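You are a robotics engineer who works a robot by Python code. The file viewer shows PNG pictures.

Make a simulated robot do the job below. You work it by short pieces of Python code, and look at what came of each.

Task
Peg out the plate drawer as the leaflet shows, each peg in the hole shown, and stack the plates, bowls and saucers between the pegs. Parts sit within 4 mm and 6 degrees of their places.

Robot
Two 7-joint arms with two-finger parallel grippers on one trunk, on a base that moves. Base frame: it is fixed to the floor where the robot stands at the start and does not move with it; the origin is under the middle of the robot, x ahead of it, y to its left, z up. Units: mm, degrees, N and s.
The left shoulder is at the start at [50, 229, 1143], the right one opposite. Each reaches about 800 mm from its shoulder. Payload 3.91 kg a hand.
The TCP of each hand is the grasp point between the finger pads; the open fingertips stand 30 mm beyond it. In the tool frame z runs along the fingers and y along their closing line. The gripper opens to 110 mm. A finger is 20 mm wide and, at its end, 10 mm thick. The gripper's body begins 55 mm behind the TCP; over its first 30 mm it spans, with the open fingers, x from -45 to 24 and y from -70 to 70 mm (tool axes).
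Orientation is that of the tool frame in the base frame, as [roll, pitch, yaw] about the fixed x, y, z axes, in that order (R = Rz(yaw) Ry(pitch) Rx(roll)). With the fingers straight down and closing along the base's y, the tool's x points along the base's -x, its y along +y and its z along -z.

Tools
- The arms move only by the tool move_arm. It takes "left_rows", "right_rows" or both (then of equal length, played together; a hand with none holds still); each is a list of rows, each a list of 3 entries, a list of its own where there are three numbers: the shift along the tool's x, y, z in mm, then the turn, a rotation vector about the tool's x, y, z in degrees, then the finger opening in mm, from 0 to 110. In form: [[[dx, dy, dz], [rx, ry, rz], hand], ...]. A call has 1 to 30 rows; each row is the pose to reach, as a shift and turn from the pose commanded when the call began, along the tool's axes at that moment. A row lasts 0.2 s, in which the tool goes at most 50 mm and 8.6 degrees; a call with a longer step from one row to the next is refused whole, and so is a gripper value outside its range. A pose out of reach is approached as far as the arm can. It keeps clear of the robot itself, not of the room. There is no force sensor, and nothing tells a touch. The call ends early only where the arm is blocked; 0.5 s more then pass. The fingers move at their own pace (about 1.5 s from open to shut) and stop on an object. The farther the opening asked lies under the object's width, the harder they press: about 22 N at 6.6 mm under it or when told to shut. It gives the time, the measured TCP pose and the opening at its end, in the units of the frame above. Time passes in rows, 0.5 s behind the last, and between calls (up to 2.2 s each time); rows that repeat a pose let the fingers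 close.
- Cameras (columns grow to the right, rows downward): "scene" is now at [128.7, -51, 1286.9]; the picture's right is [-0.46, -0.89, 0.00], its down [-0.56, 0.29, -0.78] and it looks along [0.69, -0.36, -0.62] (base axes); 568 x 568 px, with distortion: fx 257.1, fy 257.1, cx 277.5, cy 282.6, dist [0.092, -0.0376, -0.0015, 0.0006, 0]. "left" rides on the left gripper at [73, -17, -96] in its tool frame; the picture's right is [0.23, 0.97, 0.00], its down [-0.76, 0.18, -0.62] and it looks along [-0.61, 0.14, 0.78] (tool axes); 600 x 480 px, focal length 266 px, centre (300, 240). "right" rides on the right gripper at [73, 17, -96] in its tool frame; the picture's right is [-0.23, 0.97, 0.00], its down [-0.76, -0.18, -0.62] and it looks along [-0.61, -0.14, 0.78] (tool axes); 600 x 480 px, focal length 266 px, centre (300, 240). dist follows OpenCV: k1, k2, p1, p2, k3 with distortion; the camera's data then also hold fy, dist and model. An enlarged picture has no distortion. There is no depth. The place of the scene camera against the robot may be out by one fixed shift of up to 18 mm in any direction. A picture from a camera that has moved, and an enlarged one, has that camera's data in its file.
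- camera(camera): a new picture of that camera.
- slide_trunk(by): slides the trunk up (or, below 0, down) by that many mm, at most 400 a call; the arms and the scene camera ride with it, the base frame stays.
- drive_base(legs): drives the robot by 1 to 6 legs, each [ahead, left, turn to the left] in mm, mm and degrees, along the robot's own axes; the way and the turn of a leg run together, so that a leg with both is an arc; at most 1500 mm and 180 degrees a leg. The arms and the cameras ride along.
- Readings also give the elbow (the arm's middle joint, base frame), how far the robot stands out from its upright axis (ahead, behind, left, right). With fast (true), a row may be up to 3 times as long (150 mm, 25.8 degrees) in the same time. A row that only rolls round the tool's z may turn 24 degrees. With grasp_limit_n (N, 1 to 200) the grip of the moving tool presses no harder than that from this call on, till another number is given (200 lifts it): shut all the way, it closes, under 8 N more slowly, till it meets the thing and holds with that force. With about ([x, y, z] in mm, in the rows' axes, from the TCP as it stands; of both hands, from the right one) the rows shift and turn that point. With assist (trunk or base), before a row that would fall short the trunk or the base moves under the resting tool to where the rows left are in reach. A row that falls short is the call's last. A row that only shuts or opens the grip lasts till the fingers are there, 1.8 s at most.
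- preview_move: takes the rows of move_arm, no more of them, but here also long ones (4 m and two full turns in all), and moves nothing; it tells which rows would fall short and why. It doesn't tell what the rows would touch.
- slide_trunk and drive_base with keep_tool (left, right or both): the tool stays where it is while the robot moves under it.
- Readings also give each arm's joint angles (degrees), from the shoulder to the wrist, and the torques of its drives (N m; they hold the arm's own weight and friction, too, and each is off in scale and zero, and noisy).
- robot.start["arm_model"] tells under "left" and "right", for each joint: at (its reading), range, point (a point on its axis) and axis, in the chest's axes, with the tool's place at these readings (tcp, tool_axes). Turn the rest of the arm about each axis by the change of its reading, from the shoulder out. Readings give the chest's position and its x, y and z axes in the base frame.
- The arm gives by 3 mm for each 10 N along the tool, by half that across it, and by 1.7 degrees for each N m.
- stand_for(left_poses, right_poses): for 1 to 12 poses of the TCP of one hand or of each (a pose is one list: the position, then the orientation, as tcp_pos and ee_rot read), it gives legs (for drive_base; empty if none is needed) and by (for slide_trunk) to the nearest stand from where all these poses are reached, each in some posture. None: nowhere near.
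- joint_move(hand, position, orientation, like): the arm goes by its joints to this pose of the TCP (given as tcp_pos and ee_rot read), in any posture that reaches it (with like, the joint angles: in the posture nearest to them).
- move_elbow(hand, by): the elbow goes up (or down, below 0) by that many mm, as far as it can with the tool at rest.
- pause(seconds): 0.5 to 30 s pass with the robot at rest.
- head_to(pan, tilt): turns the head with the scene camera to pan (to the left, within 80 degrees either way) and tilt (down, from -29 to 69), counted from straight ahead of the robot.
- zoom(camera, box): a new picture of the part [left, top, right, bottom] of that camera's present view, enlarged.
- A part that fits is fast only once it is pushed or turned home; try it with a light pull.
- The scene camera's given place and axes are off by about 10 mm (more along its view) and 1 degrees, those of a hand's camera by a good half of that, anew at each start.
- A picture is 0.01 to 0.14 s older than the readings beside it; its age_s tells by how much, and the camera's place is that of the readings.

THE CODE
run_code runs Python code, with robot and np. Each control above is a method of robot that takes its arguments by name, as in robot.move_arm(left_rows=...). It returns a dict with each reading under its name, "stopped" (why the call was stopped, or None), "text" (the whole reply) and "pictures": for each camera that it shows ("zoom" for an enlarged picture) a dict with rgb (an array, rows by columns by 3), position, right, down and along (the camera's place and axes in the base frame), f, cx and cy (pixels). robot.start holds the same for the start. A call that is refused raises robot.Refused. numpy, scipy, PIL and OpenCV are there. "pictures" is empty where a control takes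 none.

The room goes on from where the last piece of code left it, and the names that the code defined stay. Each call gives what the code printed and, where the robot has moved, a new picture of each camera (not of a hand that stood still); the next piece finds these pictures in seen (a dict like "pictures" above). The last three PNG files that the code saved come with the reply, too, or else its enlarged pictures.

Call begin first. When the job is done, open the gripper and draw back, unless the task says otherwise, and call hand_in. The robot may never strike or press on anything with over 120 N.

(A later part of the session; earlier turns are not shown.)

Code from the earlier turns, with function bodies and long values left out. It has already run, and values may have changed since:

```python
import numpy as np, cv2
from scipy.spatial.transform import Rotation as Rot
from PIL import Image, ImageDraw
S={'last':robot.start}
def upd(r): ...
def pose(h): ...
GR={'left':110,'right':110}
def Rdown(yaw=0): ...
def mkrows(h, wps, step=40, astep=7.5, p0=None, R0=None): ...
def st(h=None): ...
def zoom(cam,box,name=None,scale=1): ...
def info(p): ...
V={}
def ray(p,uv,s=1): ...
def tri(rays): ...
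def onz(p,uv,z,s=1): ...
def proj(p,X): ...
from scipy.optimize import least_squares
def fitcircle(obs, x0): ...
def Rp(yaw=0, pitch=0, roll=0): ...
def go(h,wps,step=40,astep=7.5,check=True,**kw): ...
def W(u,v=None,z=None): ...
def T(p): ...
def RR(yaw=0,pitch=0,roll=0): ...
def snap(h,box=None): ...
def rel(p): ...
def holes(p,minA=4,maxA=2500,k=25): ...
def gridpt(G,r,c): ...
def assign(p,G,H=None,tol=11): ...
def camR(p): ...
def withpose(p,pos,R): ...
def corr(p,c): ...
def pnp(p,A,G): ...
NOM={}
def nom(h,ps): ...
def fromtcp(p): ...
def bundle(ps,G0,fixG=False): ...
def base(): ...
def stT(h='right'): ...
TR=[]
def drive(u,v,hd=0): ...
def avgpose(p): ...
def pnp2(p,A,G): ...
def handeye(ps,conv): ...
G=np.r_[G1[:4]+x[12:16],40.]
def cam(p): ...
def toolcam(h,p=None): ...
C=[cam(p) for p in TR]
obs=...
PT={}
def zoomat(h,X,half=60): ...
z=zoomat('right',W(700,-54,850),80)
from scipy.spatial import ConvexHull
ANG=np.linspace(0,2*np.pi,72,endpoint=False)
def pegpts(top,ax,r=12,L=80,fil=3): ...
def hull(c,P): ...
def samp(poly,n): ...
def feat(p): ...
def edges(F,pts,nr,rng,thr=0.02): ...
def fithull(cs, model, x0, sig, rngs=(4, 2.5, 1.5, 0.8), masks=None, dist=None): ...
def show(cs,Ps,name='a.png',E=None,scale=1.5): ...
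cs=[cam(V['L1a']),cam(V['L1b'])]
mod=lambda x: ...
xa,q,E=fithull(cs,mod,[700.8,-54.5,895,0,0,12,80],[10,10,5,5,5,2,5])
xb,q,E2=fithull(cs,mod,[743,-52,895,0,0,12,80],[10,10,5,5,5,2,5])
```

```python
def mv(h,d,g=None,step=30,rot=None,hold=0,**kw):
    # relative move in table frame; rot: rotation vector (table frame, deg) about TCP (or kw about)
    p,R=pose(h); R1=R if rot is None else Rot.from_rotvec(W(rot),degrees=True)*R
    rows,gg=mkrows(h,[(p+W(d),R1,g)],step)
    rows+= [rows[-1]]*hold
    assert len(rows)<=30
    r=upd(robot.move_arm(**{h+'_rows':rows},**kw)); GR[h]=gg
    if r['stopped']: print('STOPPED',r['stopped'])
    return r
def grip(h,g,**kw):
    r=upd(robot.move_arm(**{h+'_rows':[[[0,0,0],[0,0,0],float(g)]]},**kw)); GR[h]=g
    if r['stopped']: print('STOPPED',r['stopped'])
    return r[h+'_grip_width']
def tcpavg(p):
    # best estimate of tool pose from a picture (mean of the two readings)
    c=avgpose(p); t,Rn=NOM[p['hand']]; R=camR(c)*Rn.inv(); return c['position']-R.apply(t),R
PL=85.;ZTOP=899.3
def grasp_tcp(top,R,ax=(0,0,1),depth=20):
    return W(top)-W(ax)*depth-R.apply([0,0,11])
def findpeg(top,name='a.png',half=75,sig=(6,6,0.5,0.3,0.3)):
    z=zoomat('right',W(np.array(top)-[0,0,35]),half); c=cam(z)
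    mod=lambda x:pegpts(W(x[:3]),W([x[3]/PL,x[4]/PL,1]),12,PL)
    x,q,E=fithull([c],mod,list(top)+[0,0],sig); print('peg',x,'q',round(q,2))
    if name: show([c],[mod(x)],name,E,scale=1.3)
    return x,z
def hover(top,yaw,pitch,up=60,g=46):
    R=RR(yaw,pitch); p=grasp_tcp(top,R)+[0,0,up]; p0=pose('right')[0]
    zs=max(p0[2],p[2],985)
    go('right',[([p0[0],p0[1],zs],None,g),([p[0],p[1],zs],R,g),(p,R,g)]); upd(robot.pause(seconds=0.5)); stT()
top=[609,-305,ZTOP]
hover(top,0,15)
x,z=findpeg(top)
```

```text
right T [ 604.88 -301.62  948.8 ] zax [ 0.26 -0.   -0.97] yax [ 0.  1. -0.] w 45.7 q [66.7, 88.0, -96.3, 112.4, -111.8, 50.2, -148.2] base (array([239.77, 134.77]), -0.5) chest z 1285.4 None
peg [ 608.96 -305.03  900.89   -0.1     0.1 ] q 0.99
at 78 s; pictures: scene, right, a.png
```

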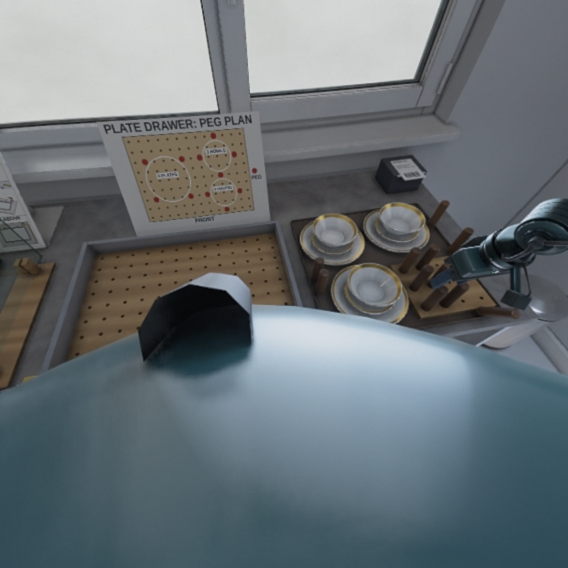

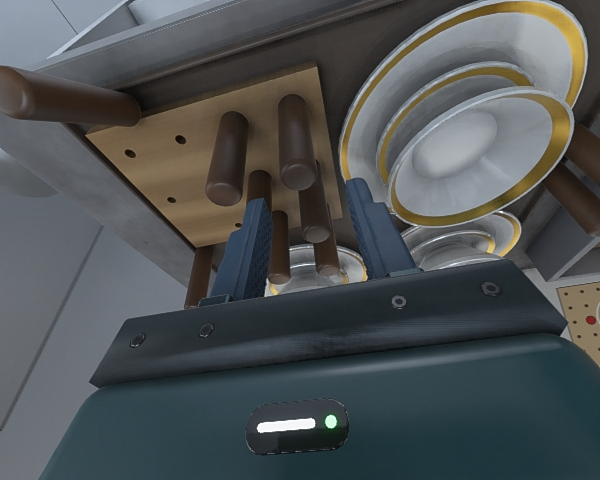

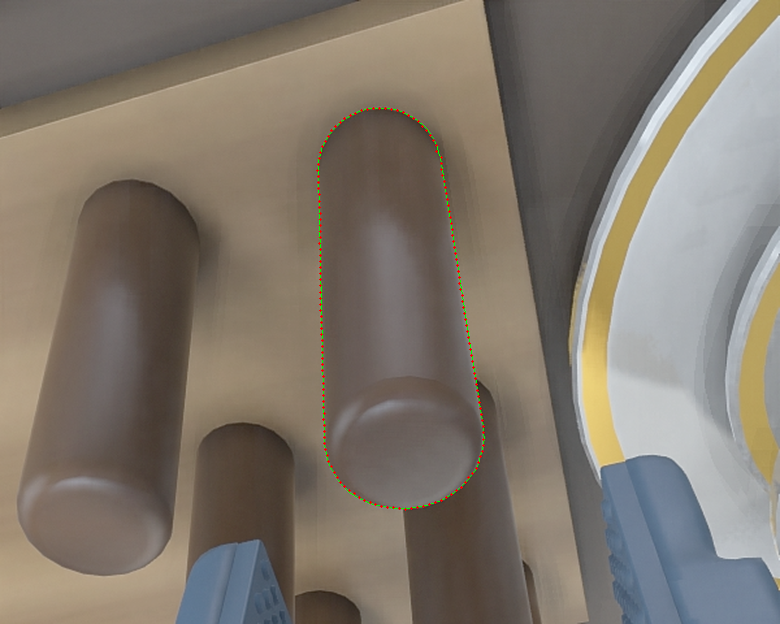

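```python
def descend(x,z,g=38):
    p,R=tcpavg(z); tgt=grasp_tcp(x[:3],R); d=T(tgt-p); print('d',d)
    mv('right',[d[0],d[1],0],g=g,hold=1); mv('right',[0,0,d[2]],step=15); stT()
descend(x,z)
def inhand(top_t,ax_t,name='b.png',sig=(4,1.5,4,3,2),rngs=(3,2,1.2,0.7)):
    # peg pose in the tool frame; top_t, ax_t: guesses
    tc=toolcam('right'); ax_t=np.array(ax_t)/np.linalg.norm(ax_t)
    u,v=proj(tc,top_t-ax_t*45)[0]
    z=snap('right',[u-100,v-80,u+100,v+80]); c=toolcam('right',z)
    e1=np.cross([0,1,0],ax_t); e1/=np.linalg.norm(e1); e2=np.array([0,1.,0])
    axf=lambda x:(ax_t+e1*x[3]/PL+e2*x[4]/PL)/np.linalg.norm(ax_t+e1*x[3]/PL+e2*x[4]/PL)
    mod=lambda x:pegpts(x[:3],axf(x),12,PL)
    w=S['last']['right_grip_width']
    fp=[cv2.convexHull(proj(c,np.array([[a,s*(w/2+b),zz] for a in (-11,11) for b in (-1.5,18) for zz in (-50,31)])).astype(np.float32)) for s in (-1,1)]
    mask=lambda pts:np.array([all(cv2.pointPolygonTest(f,(float(a),float(b)),False)<0 for f in fp) for a,b in pts])
    x,q,E=fithull([c],mod,list(top_t)+[0,0],sig,rngs=rngs,masks=[mask])
    if name: show([c],[mod(x)],name,E,scale=1.3)
    top,ax=x[:3],axf(x); print('inhand top',top,'ax',np.round(ax,4).tolist(),'bottom',top-ax*PL,'q',round(q,2),len(E[0]))
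    return top,ax
def guess(x):
    p,R=pose('right'); return R.inv().apply(W(x[:3])-p),R.inv().apply([0,0,1])
print(guess(x))
```

```text
d [  1.17  -2.65 -56.78]
right T [ 606.93 -305.17  894.5 ] zax [ 0.26 -0.   -0.97] yax [ 0.  1. -0.] w 37.4 q [70.0, 82.5, -108.5, 105.6, -115.6, 41.3, -145.1] base (array([239.77, 134.77]), -0.5) chest z 1282.7 None
(array([-3.62,  0.13, -5.65]), array([-0.26, -0.  , -0.97]))
at 80 s; pictures: scene, right
```

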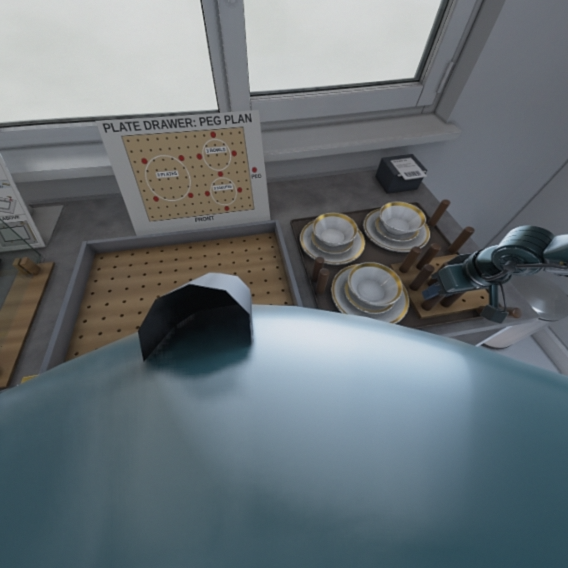

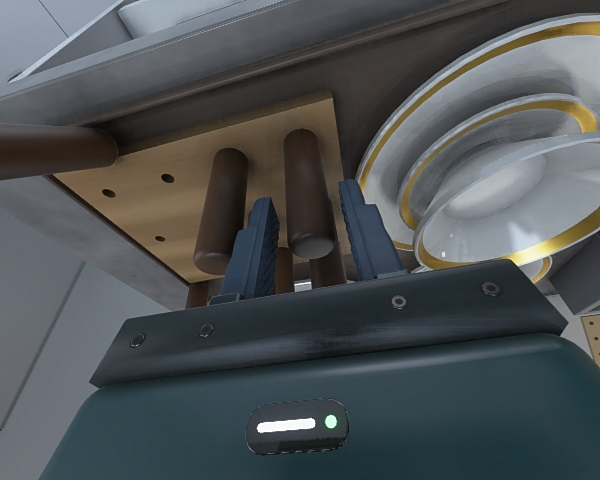

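```python
t0,a0=guess(x)
t0,a0=inhand(t0,a0,None)
print(grip('right',10))
t1,a1=inhand(t0,a0,'a.png')
mv('right',[0,0,18],step=6); stT()
t2,a2=inhand(t1,a1,'b.png')
```

```text
inhand top [-3.75  1.23 -7.27] ax [-0.2633, -0.0016, -0.9647] bottom [18.63  1.37 74.73] q 0.86 160
23.0
inhand top [-4.19  0.59 -7.94] ax [-0.26, 0.0011, -0.9656] bottom [17.91  0.5  74.13] q 0.87 87
right T [ 608.23 -305.29  912.2 ] zax [ 0.26 -0.   -0.97] yax [ 0.  1. -0.] w 23.0 q [71.4, 84.4, -106.7, 107.8, -113.9, 44.4, -146.6] base (array([239.77, 134.77]), -0.5) chest z 1282.9 None
inhand top [-3.69  0.5  -8.45] ax [-0.253, -0.0008, -0.9675] bottom [17.81  0.57 73.78] q 0.91 85
at 82 s; pictures: scene, right, a.png, b.png
```

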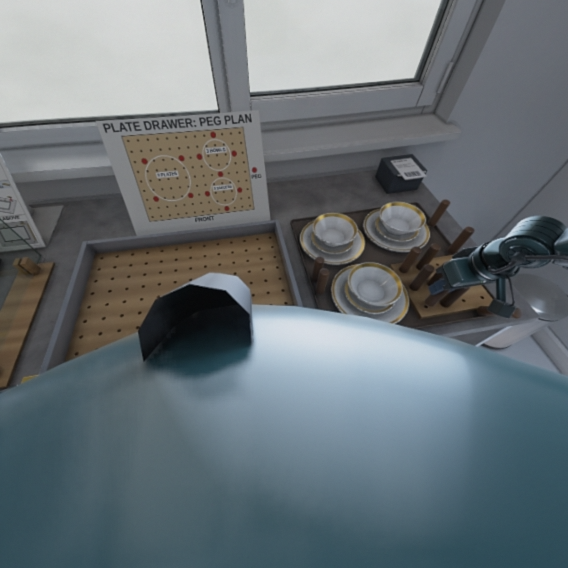

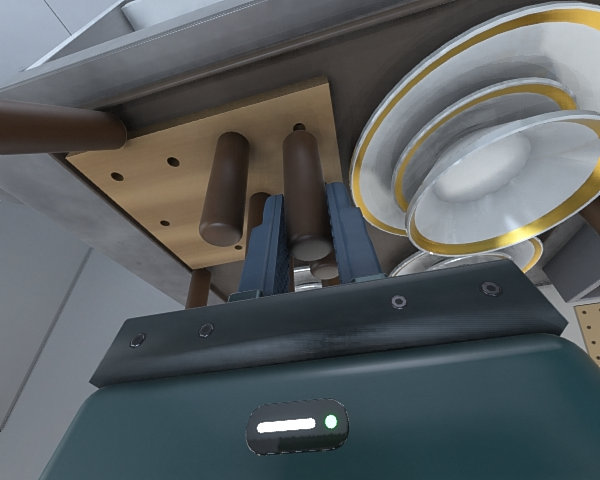

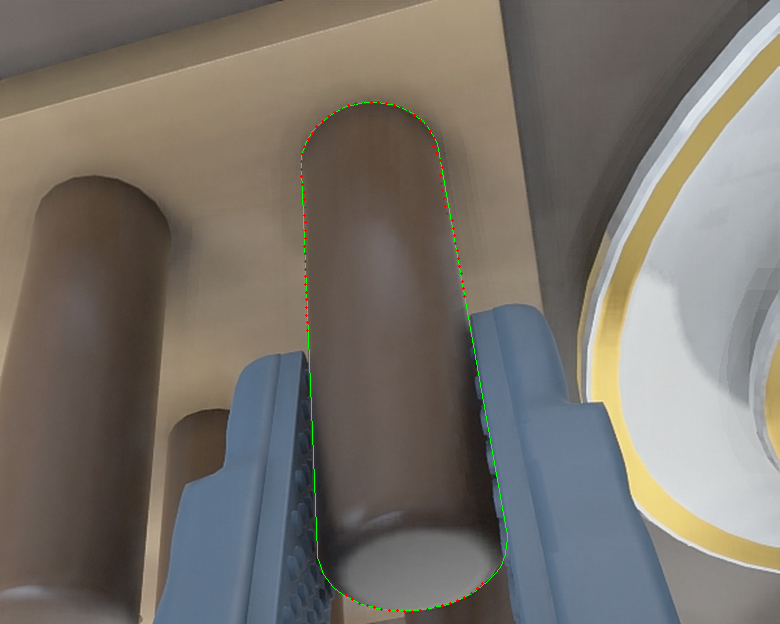

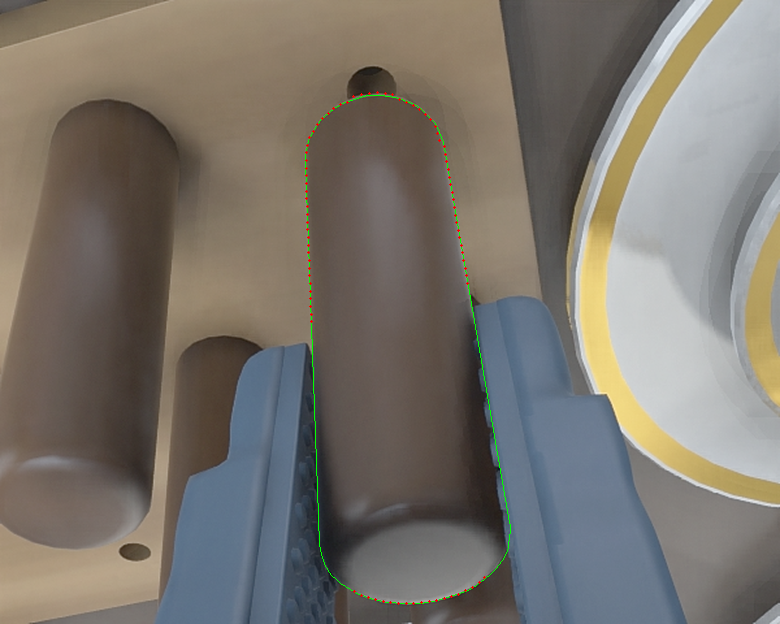

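```python
def locate(p=None):
    # tool pose relative to the drawer grid, from the hand camera
    if p is None: p=snap('right')
    q=cam(p); A=assign(q,G,holes(p,k=35)); m,e,n=pnp2(q,A,G)
    tc=toolcam(p['hand']); R=camR(m)*camR(tc).inv(); pos=m['position']-R.apply(tc['position'])
    return pos,R,m,e,n
def pegstate(top,ax,rc):
    p=snap('right'); pos,R,m,e,n=locate(p); hole=gridpt(G,*rc)
    b=pos+R.apply(top-ax*PL); a=R.apply(ax); tip=b-a*10
    d=T(tip-hole); d[2]=b[2]-hole[2]
    print('pin-hole',d[:2],'body above board %.2f'%d[2],'tilt',np.degrees(T(a)[:2]),'pnp',round(e,2),n,'vs reading',T(pos-tcpavg(p)[0]))
    return d,T(a)
def carry(top,ax,rc,yaw=0,pitch=15,h=30,zs=1020):
    R=RR(yaw,pitch); a=R.apply(ax); rv=np.cross(a,[0,0,1]); R=Rot.from_rotvec(rv)*R
    p=gridpt(G,*rc)+[0,0,h]-R.apply(top-ax*PL); p0=pose('right')[0]
    go('right',[([p0[0],p0[1],zs],None,None),([p[0],p[1],zs],R,None),(p,R,None,30)]); upd(robot.pause(seconds=0.5)); stT()
mv('right',[0,0,110])
carry(t2,a2,(4,9))
t3,a3=inhand(t2,a2,'a.png')
d,a=pegstate(t3,a3,(4,9))
```

```text
right T [751.95 159.04 924.3 ] zax [ 0.25 -0.   -0.97] yax [-0.  1. -0.] w 23.0 q [72.7, 4.6, -98.4, 71.2, -118.1, 70.8, -107.2] base (array([239.77, 134.77]), -0.5) chest z 1282.6 None
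inhand top [-4.51  0.3  -7.57] ax [-0.2609, -0.0013, -0.9654] bottom [17.67  0.41 74.49] q 1.0 86
pin-hole [-0.61 -2.96] body above board 27.34 tilt [0.54 0.15] pnp 0.09 39 vs reading [ 0.35 -0.44 -0.29]
at 87 s; pictures: scene, right, a.png
```

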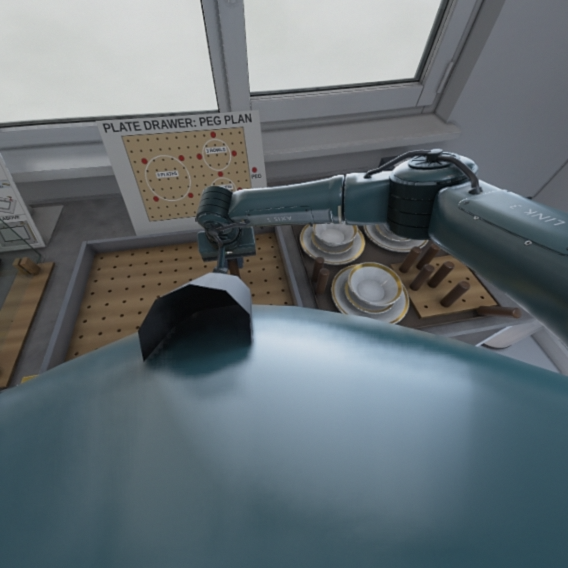

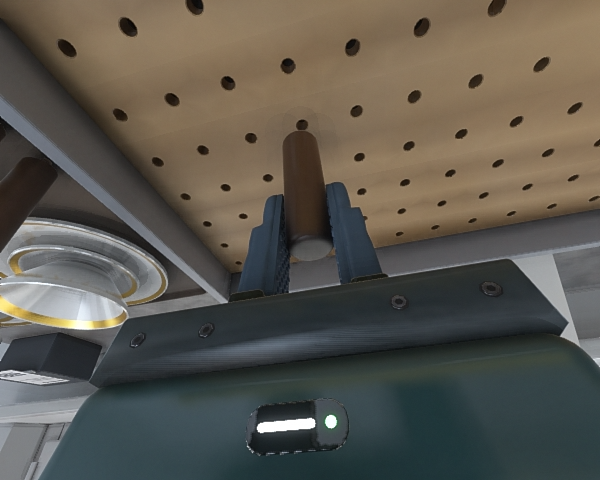

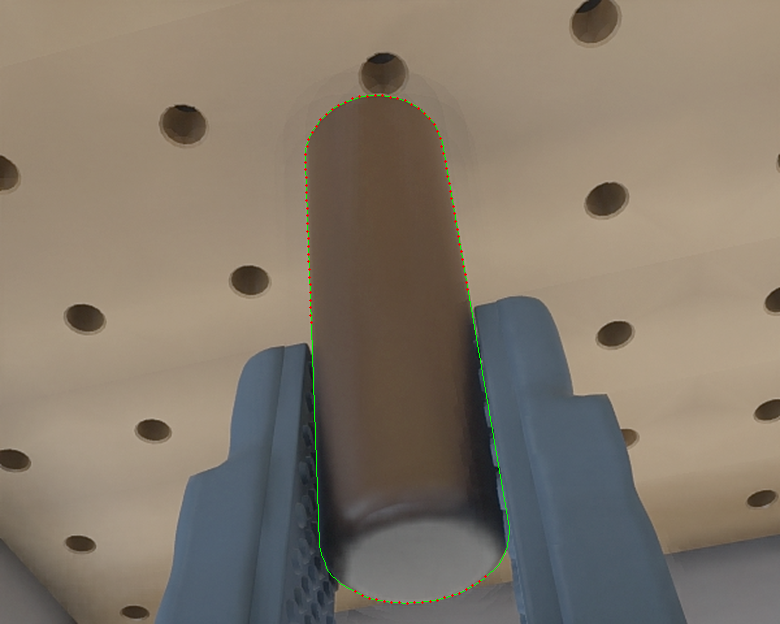

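```python
def align(top,ax,rc,h=15,tol=0.3,n=4):
    for i in range(n):
        d,a=pegstate(top,ax,rc)
        if np.hypot(d[0],d[1])<tol and abs(d[2]-h)<1: break
        mv('right',[-d[0],-d[1],h-d[2]],step=8,hold=1)
    else: d,a=pegstate(top,ax,rc)
    return d
d=align(t3,a3,(4,9),h=16)
for dz in (-3,-3,-3):
    mv('right',[0,0,dz],step=3,hold=1); d,a=pegstate(t3,a3,(4,9)); print(S['last']['right_joint torques'])
t4,a4=inhand(t3,a3,'a.png')
```

```text
pin-hole [-0.61 -2.96] body above board 27.33 tilt [0.54 0.15] pnp 0.1 39 vs reading [ 0.35 -0.43 -0.29]
pin-hole [ 0.75 -0.88] body above board 16.18 tilt [0.54 0.17] pnp 0.1 40 vs reading [-0.07  0.28 -0.64]
pin-hole [-0.09  0.37] body above board 16.11 tilt [0.56 0.16] pnp 0.12 41 vs reading [ 0.15 -0.85  0.56]
pin-hole [-0.1   0.38] body above board 15.97 tilt [0.57 0.15] pnp 0.09 38 vs reading [ 0.2  -0.86  0.54]
pin-hole [-0.12  0.34] body above board 16.11 tilt [0.57 0.16] pnp 0.11 40 vs reading [ 0.2  -0.86  0.57]
pin-hole [-0.13  0.05] body above board 12.78 tilt [0.6  0.17] pnp 0.12 38 vs reading [ 0.18 -0.59 -0.16]
[13.67, -0.78, 4.28, 1.35, -0.24, -0.1, 0.02]
pin-hole [0.22 0.23] body above board 9.89 tilt [0.5  0.17] pnp 0.11 40 vs reading [ 0.1  -0.27 -0.19]
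[13.22, -0.71, 4.35, 1.77, -0.14, -0.05, 0.04]
pin-hole [0.85 0.34] body above board 7.12 tilt [0.34 0.15] pnp 0.1 38 vs reading [-0.12 -0.7  -0.1 ]
[12.16, -1.58, 4.39, 1.85, 0.29, 0.23, 0.05]
inhand top [-4.81  0.23 -7.16] ax [-0.2629, -0.0014, -0.9648] bottom [17.53  0.35 74.85] q 0.98 86
at 91 s; pictures: scene, right, a.png
```

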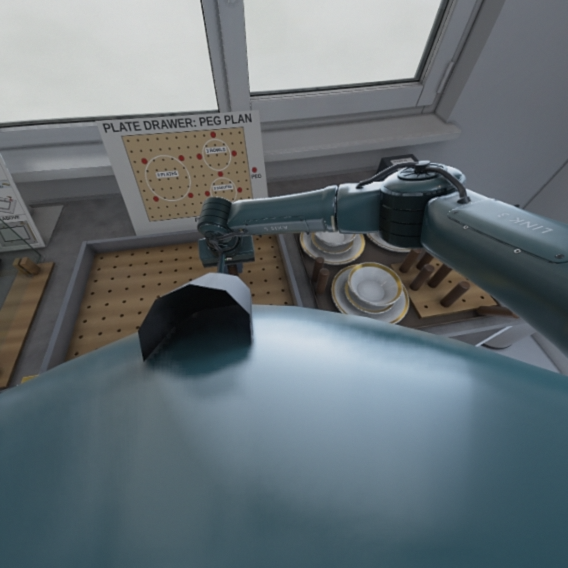

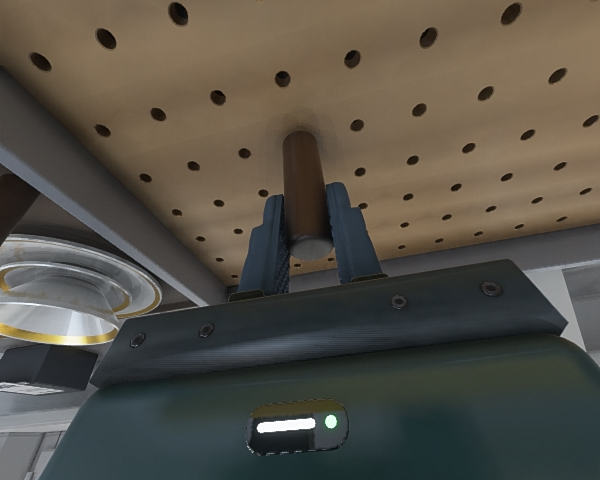

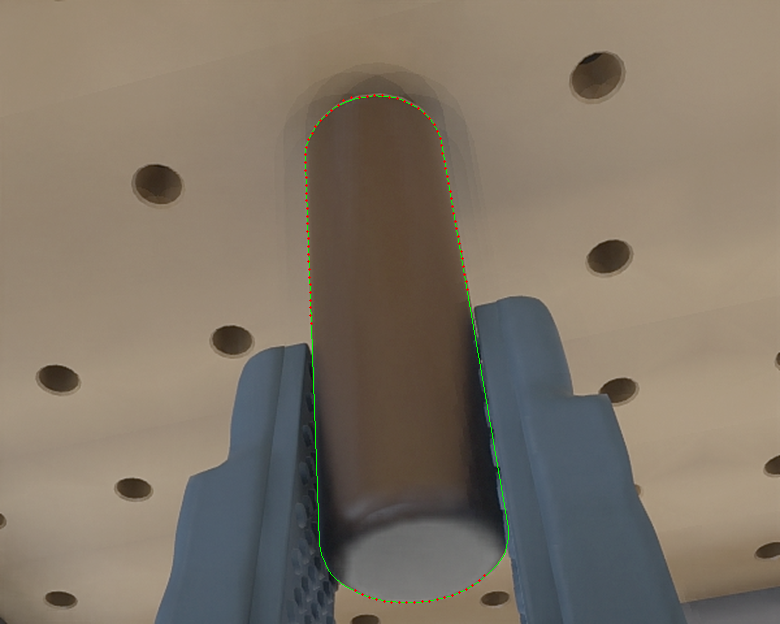

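```python
for dz in (-3,-3,-2,-2,-2):
    mv('right',[0,0,dz],step=3,hold=1); d,a=pegstate(t3,a3,(4,9)); print(S['last']['right_joint torques'])
t4,a4=inhand(t3,a3,'a.png')
```

```text
pin-hole [0.15 0.18] body above board 4.02 tilt [0.52 0.01] pnp 0.1 36 vs reading [ 0.64 -0.06  0.46]
[11.88, -0.27, 4.47, 1.93, 0.26, 0.27, -0.07]
pin-hole [0.09 0.  ] body above board 0.90 tilt [0.57 0.05] pnp 0.09 37 vs reading [-0.32 -1.23  0.57]
[12.17, -1.21, 3.92, 2.27, 0.23, 0.2, 0.03]
pin-hole [-0.15  0.18] body above board -0.08 tilt [0.52 0.08] pnp 0.11 39 vs reading [ 1.01 -0.9  -0.02]
[11.61, -1.52, 3.73, 2.05, 0.28, 0.13, 0.01]
pin-hole [-0.22  0.25] body above board -0.57 tilt [0.69 0.07] pnp 0.12 37 vs reading [ 0.36 -0.1  -0.31]
[10.84, -1.28, 3.3, 1.79, 0.29, 0.05, 0.0]
pin-hole [-0.23  0.28] body above board -0.61 tilt [0.71 0.12] pnp 0.13 39 vs reading [ 0.31 -0.12 -0.32]
[9.44, -0.94, 2.7, 1.36, 0.33, -0.16, 0.03]
inhand top [-4.82  0.2  -6.96] ax [-0.2541, -0.0011, -0.9672] bottom [16.78  0.3  75.25] q 1.0 84
at 94 s; pictures: scene, right, a.png
```

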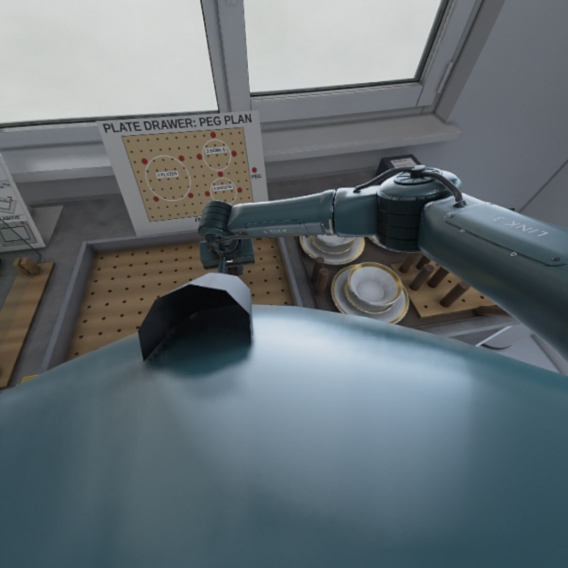

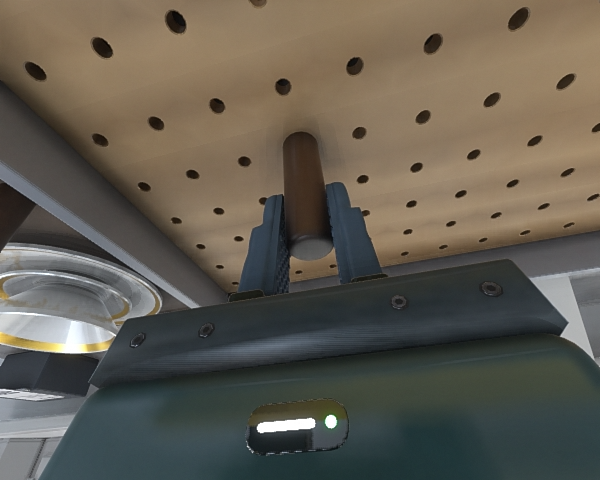

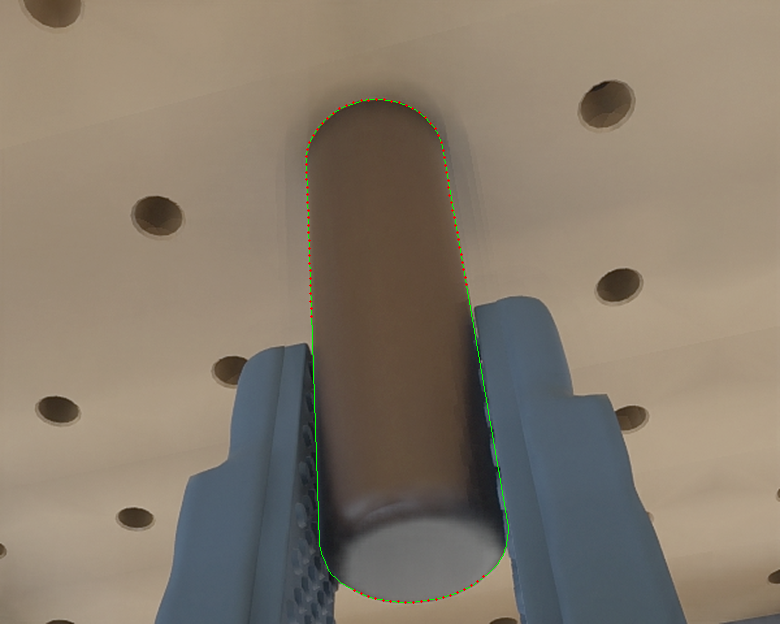

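```python
mv('right',[0,0,-2],step=3,hold=1); d,a=pegstate(t3,a3,(4,9)); print(S['last']['right_joint torques'])
for dz in (4,2,1,1,1):
    mv('right',[0,0,dz],step=3,hold=1); d,a=pegstate(t3,a3,(4,9)); print(S['last']['right_joint torques'])
t4,a4=inhand(t3,a3,'a.png')
```

```text
pin-hole [-0.14  0.39] body above board -0.70 tilt [0.7  0.11] pnp 0.09 36 vs reading [ 0.4  -0.12 -0.41]
[7.73, -0.94, 1.99, 1.37, 0.38, -0.42, -0.01]
pin-hole [-0.18  0.46] body above board -0.60 tilt [ 0.69 -0.05] pnp 0.12 37 vs reading [ 0.15 -0.04 -0.29]
[10.78, -0.25, 3.05, 1.23, 0.22, 0.21, -0.03]
pin-hole [-0.16  0.36] body above board -0.63 tilt [ 0.66 -0.13] pnp 0.09 36 vs reading [ 0.19  0.01 -0.38]
[12.33, 0.03, 3.57, 1.49, 0.12, 0.48, -0.05]
pin-hole [-0.15 -0.11] body above board -0.48 tilt [ 0.75 -0.07] pnp 0.1 37 vs reading [ 0.03  0.05 -0.21]
[14.07, -1.26, 4.54, 1.18, 0.03, 0.46, -0.02]
pin-hole [-0.12 -0.12] body above board 0.81 tilt [ 0.82 -0.  ] pnp 0.1 36 vs reading [-0.2  -0.47  0.23]
[14.16, -0.82, 4.55, 1.51, -0.09, 0.21, -0.03]
pin-hole [-0.13 -0.12] body above board 2.13 tilt [0.83 0.06] pnp 0.13 39 vs reading [ 0.88  0.41 -0.17]
[13.73, -0.52, 4.47, 1.41, -0.14, -0.02, -0.01]
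inhand top [-4.64  0.27 -7.13] ax [-0.2502, 0.0007, -0.9682] bottom [16.63  0.21 75.17] q 1.0 85
at 97 s; pictures: scene, a.png
```

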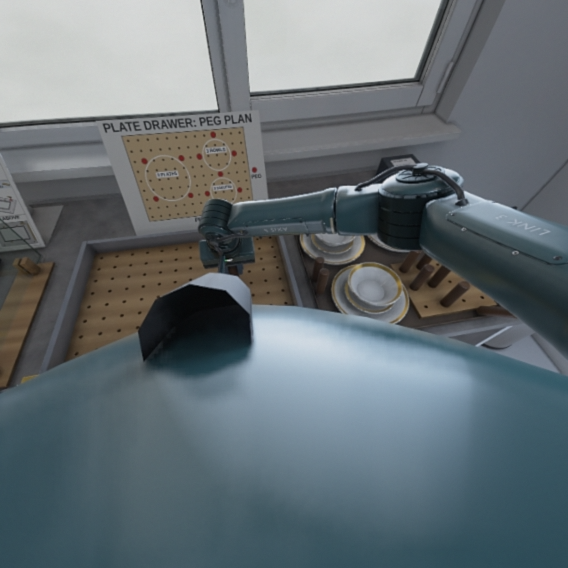

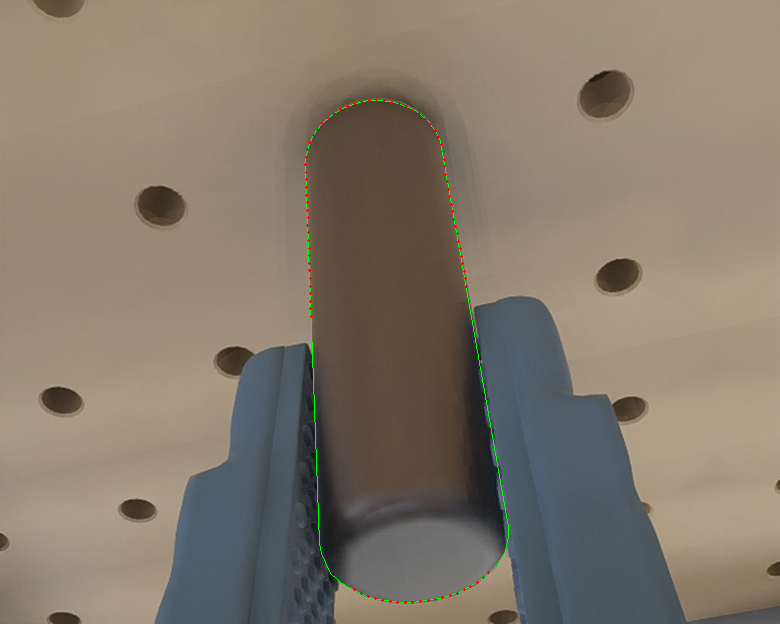

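```python
for dz in (-3,-5,-3,-2):
    mv('right',[0,0,dz],step=3,hold=1); d,a=pegstate(t4,a4,(4,9)); print(S['last']['right_joint torques'])
t5,a5=inhand(t4,a4,'a.png')
for dz in (8,2,1,1):
    mv('right',[0,0,dz],step=3,hold=1); d,a=pegstate(t5,a5,(4,9)); print(S['last']['right_joint torques'])
t6,a6=inhand(t5,a5,'b.png')
```

```text
pin-hole [ 1.13 -0.31] body above board -1.06 tilt [0.2  0.17] pnp 0.12 38 vs reading [ 0.48 -0.99 -0.04]
[13.41, -0.46, 3.87, 1.54, -0.15, -0.14, 0.03]
pin-hole [ 1.19 -0.29] body above board -1.12 tilt [0.16 0.15] pnp 0.1 35 vs reading [ 0.48 -1.03 -0.11]
[9.19, -0.83, 2.49, 0.47, 0.09, -0.42, -0.04]
pin-hole [ 1.38 -0.23] body above board -1.11 tilt [0.1  0.19] pnp 0.12 38 vs reading [ 0.41 -1.03 -0.02]
[7.65, -0.6, 1.53, 1.11, 0.12, -0.53, 0.07]
pin-hole [ 1.86 -0.15] body above board -1.58 tilt [-0.17  0.18] pnp 0.11 38 vs reading [ 1.14 -0.66  0.24]
[5.57, -0.62, 0.76, 0.93, 0.42, -0.56, 0.09]
inhand top [-5.18  0.23 -7.34] ax [-0.2637, 0.001, -0.9646] bottom [17.23  0.14 74.66] q 1.0 84
pin-hole [ 1.01 -0.17] body above board -1.36 tilt [0.69 0.19] pnp 0.12 37 vs reading [ 1.19 -0.68  0.14]
[11.61, -0.86, 3.61, 1.91, 0.24, -0.01, -0.04]
pin-hole [ 0.4  -0.16] body above board -1.10 tilt [0.72 0.22] pnp 0.14 38 vs reading [ 1.14 -0.59  0.22]
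[13.47, -0.67, 4.25, 2.59, 0.22, 0.32, 0.03]
pin-hole [ 0.42 -0.15] body above board -0.83 tilt [0.75 0.17] pnp 0.09 36 vs reading [ 0.85 -0.49  0.31]
[13.31, -1.33, 4.53, 1.88, 0.22, 0.23, -0.02]
pin-hole [0.42 0.19] body above board 1.34 tilt [0.88 0.17] pnp 0.09 39 vs reading [-0.47 -0.36 -0.39]
[13.34, -0.43, 4.42, 1.53, -0.03, 0.09, -0.01]
inhand top [-5.13  0.25 -7.58] ax [-0.2555, 0.001, -0.9668] bottom [16.6   0.17 74.59] q 1.0 84
at 102 s; pictures: scene, a.png, b.png
```

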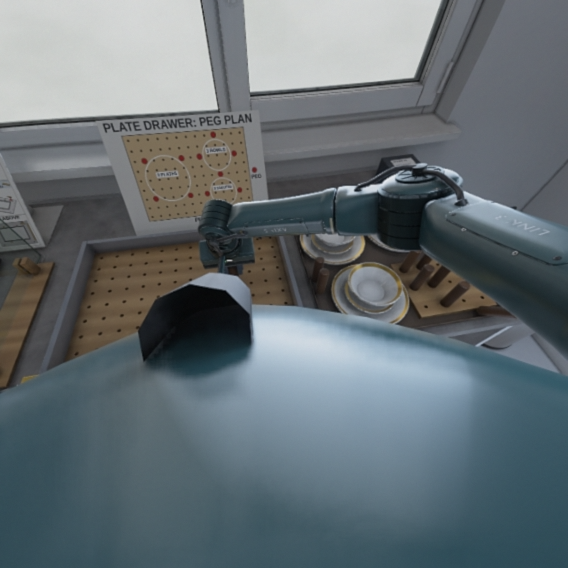

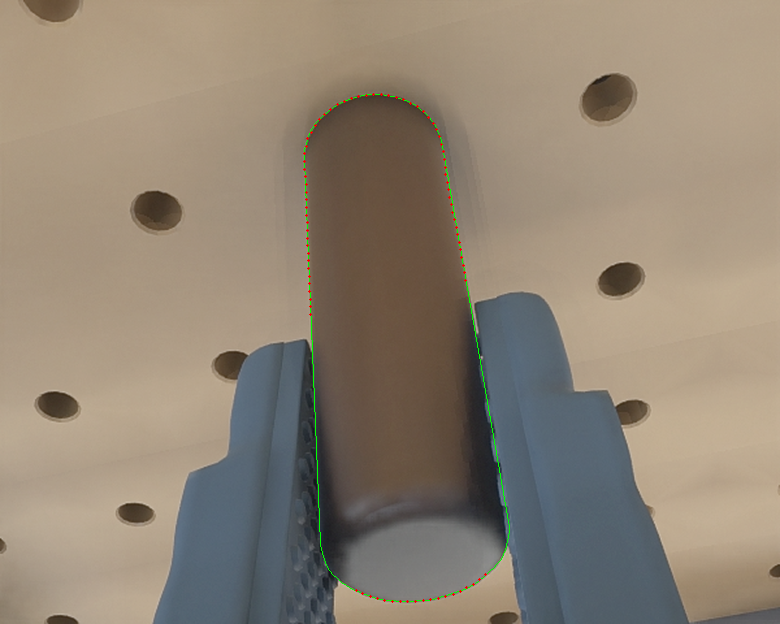

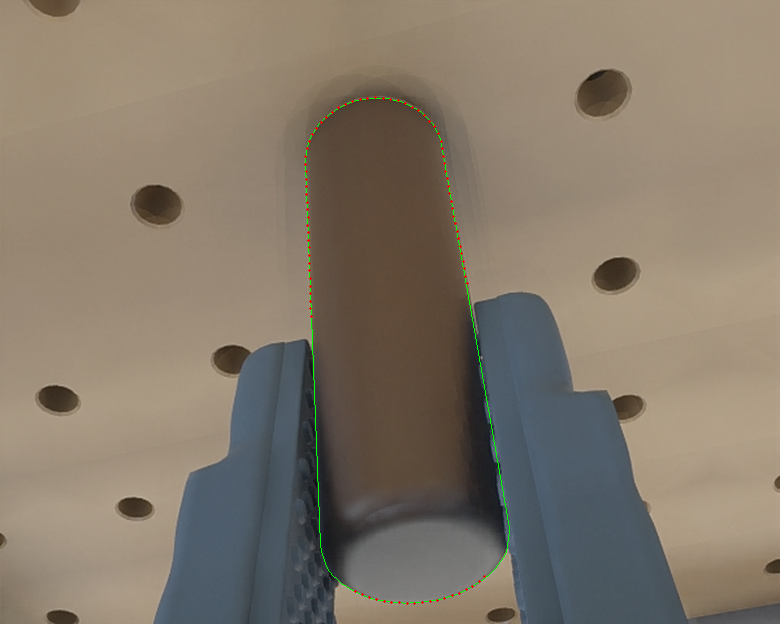

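```python
mv('right',[0,0,-4],step=3,hold=1); d,a=pegstate(t6,a6,(4,9))
print(grip('right',40))
mv('right',[0,0,60],step=20)
def checkpeg(rc,name='a.png'):
    pos,R,m,e,n=locate(); hole=gridpt(G,*rc)
    z=zoomat('right',hole+[0,0,45],75); c=withpose(z,m['position'],camR(m))
    mod=lambda x:pegpts(hole+W([x[0]+x[3],x[1]+x[4],x[2]+PL]),W([x[3]/PL,x[4]/PL,1]),12,PL)
    x,q,E=fithull([c],mod,[0,0,0,0,0],(3,3,3,3,3)); print('placed',rc,'bottom offset',x[:3],'lean deg',np.degrees(x[3:]/PL),'q',round(q,2))
    if name: show([c],[mod(x)],name,E,scale=1.3)
    return x
checkpeg((4,9))
```

```text
pin-hole [1.11 0.2 ] body above board -1.14 tilt [0.28 0.19] pnp 0.11 39 vs reading [-0.06 -0.84  0.16]
40.1
placed (4, 9) bottom offset [ 1.13  0.35 -1.68] lean deg [0.08 0.02] q 1.0
at 104 s; pictures: scene, right, a.png
```

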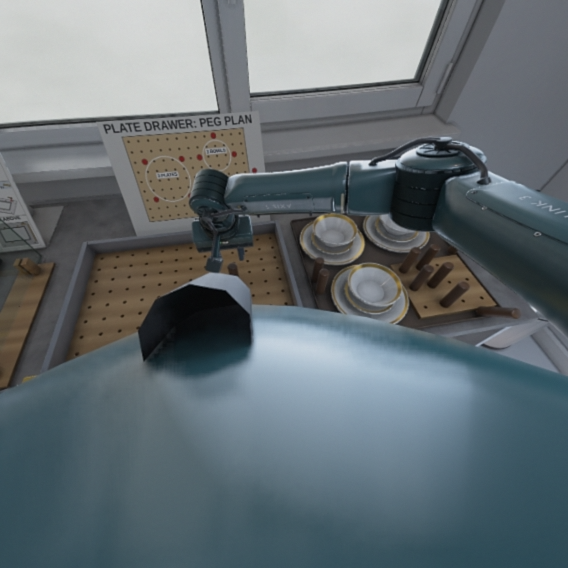

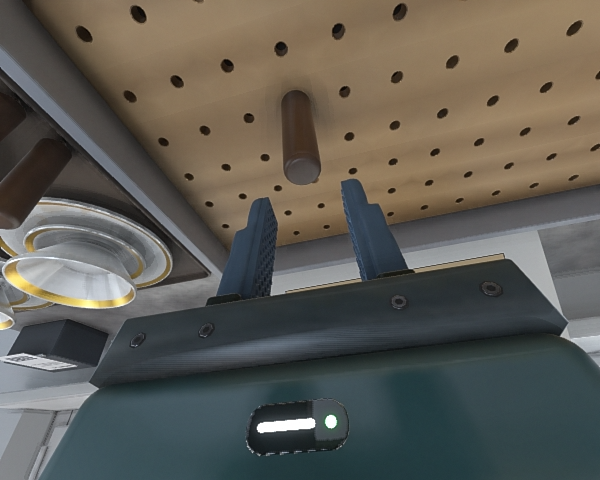

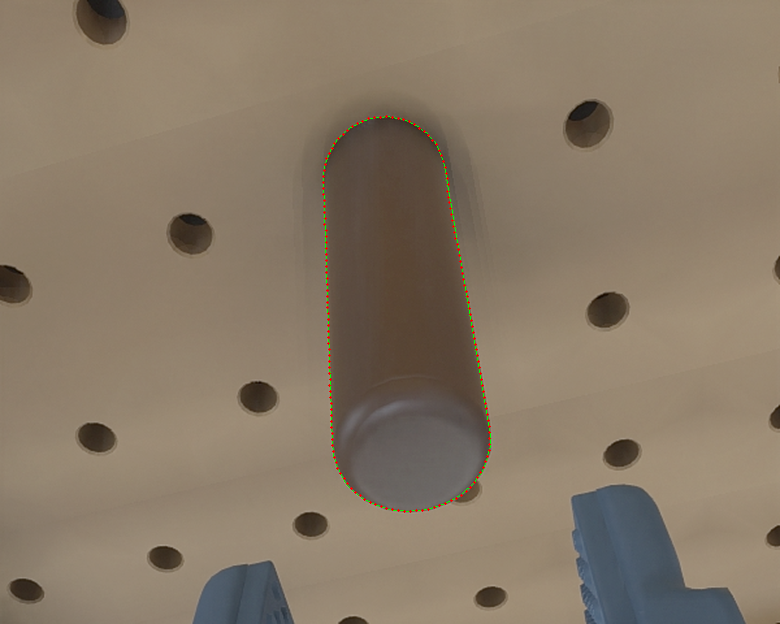

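```python
def pick(top,yaw=0,pitch=15,g=38,lift=True):
    top=[top[0],top[1],ZTOP]
    hover(top,yaw,pitch)
    x,z=findpeg(top,'a.png')
    assert np.hypot(x[0]-top[0],x[1]-top[1])<6 and abs(x[2]-ZTOP)<4, 'peg not where expected'
    descend(x,z,g)
    t0,a0=guess(x); t0,a0=inhand(t0,a0,None,sig=(4,4,4,1,1))
    mid=t0-a0*20
    if abs(mid[1]-0.3)>0.8 or abs(mid[0]-1)>2.5:
        p,R=pose('right'); d=T(R.apply([mid[0]-1,mid[1]-0.3,0])); d[2]=0; print('recentre',d); mv('right',d,hold=1)
        t0=t0-R.inv().apply(W(d))
    w=grip('right',10); print('grip',w); assert 20<w<26
    mv('right',[0,0,18],step=6)
    t,a=inhand(t0,a0,'b.png')
    if lift: mv('right',[0,0,110])
    return t,a
t,a=pick([701.4,-55.9])
p,R=pose('right'); z=zoomat('scene',p+R.apply(t-a*80),30); Image.fromarray(z['rgb']).save('c.png')
```

```text
right T [701.43 -56.95 951.  ] zax [ 0.25  0.   -0.97] yax [-0.  1. -0.] w 46.1 q [74.5, 45.5, -98.4, 106.2, -120.4, 68.7, -112.6] base (array([239.77, 134.77]), -0.5) chest z 1285.5 None
peg [700.75 -56.17 899.44  -0.51   0.1 ] q 0.84
d [ -3.64   0.99 -61.33]
right T [697.58 -54.38 889.  ] zax [ 0.25  0.   -0.97] yax [-0.01  1.   -0.  ] w 37.8 q [68.0, 42.5, -100.9, 100.2, -126.5, 62.3, -111.6] base (array([239.77, 134.77]), -0.5) chest z 1285.5 None
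inhand top [-6.41 -1.27 -9.26] ax [-0.2497, -0.0016, -0.9683] bottom [14.82 -1.13 73.05] q 0.99 160
recentre [ 2.35 -1.51  0.  ]
grip 23.1
inhand top [ -1.91   0.59 -10.86] ax [-0.2418, 0.0046, -0.9703] bottom [18.65  0.21 71.62] q 0.99 86
at 112 s; pictures: scene, right, a.png, b.png, c.png
```

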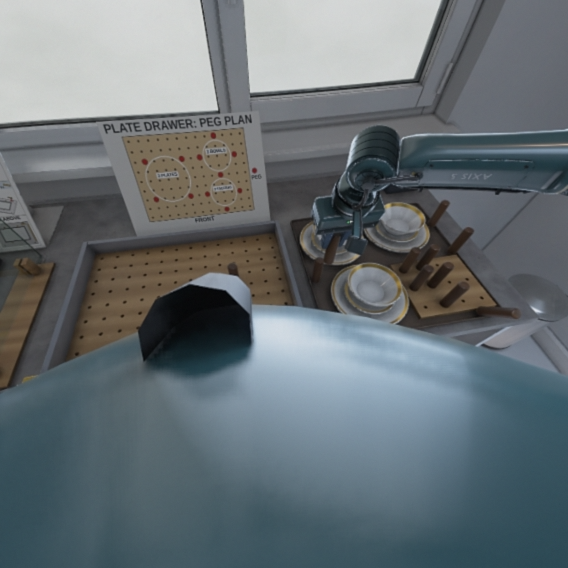

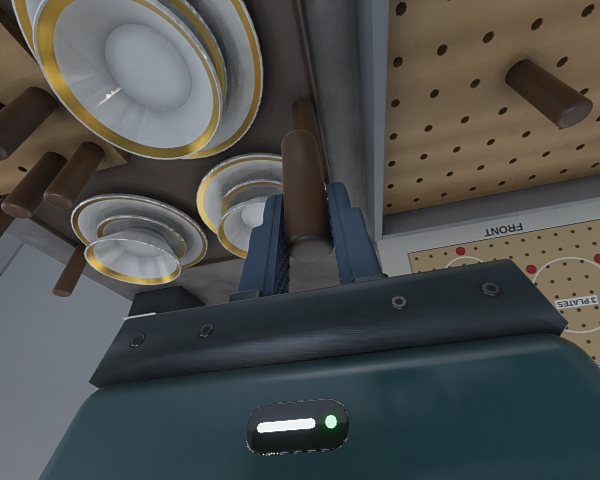

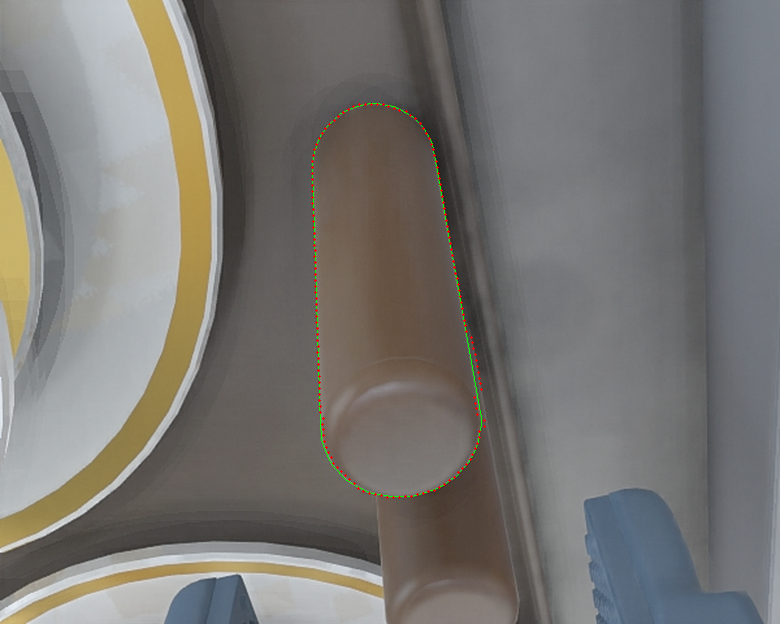

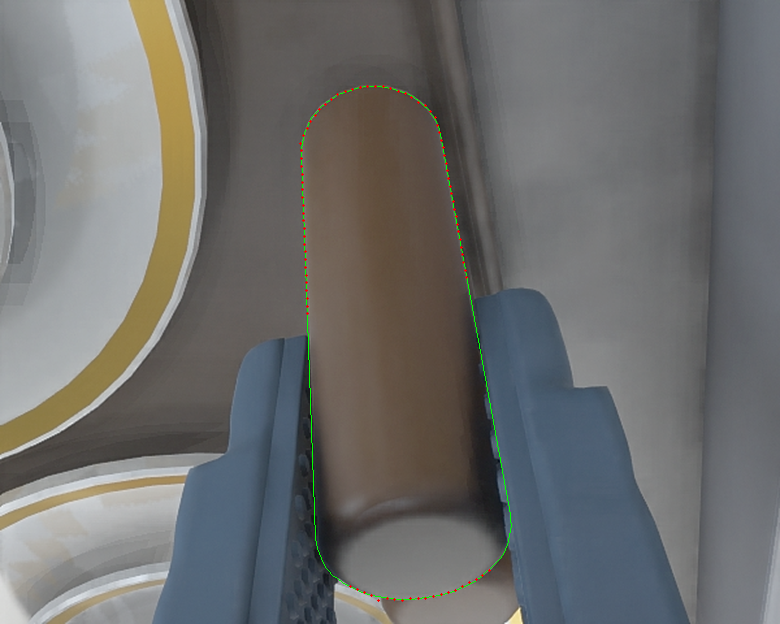

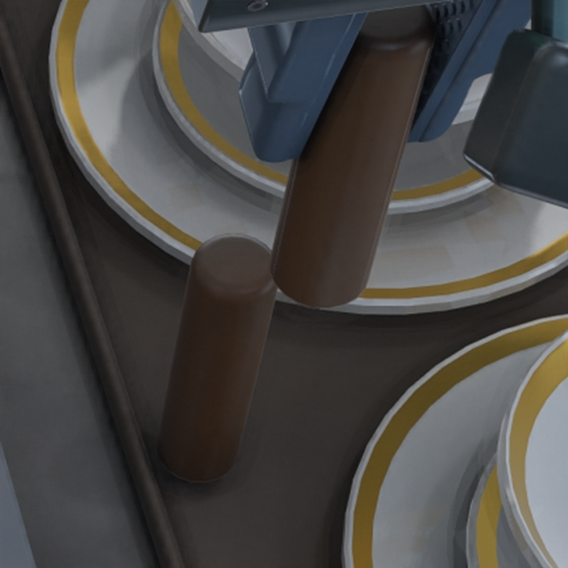

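```python
go('right',[(W(650,-20,1290),None,None)]); upd(robot.head_to(pan=-25,tilt=30)); upd(robot.pause(seconds=0.5))
p,R=pose('right'); z=zoomat('scene',p+R.apply(t-a*80),40); Image.fromarray(z['rgb']).resize((1000,1000),Image.LANCZOS).save('c.png'); info(z)
```

```text
{'position': [383.9, -33.5, 1446.5], 'right': [-0.6828, -0.7306, 0.0], 'down': [-0.3647, 0.3408, -0.8665], 'along': [0.6331, -0.5917, -0.4991], 'f': 1831.6, 'cx': 407.9, 'cy': 26.2, 'age_s': 0.033, 'hand': 'scene'}
at 116 s; pictures: scene, right, c.png
```

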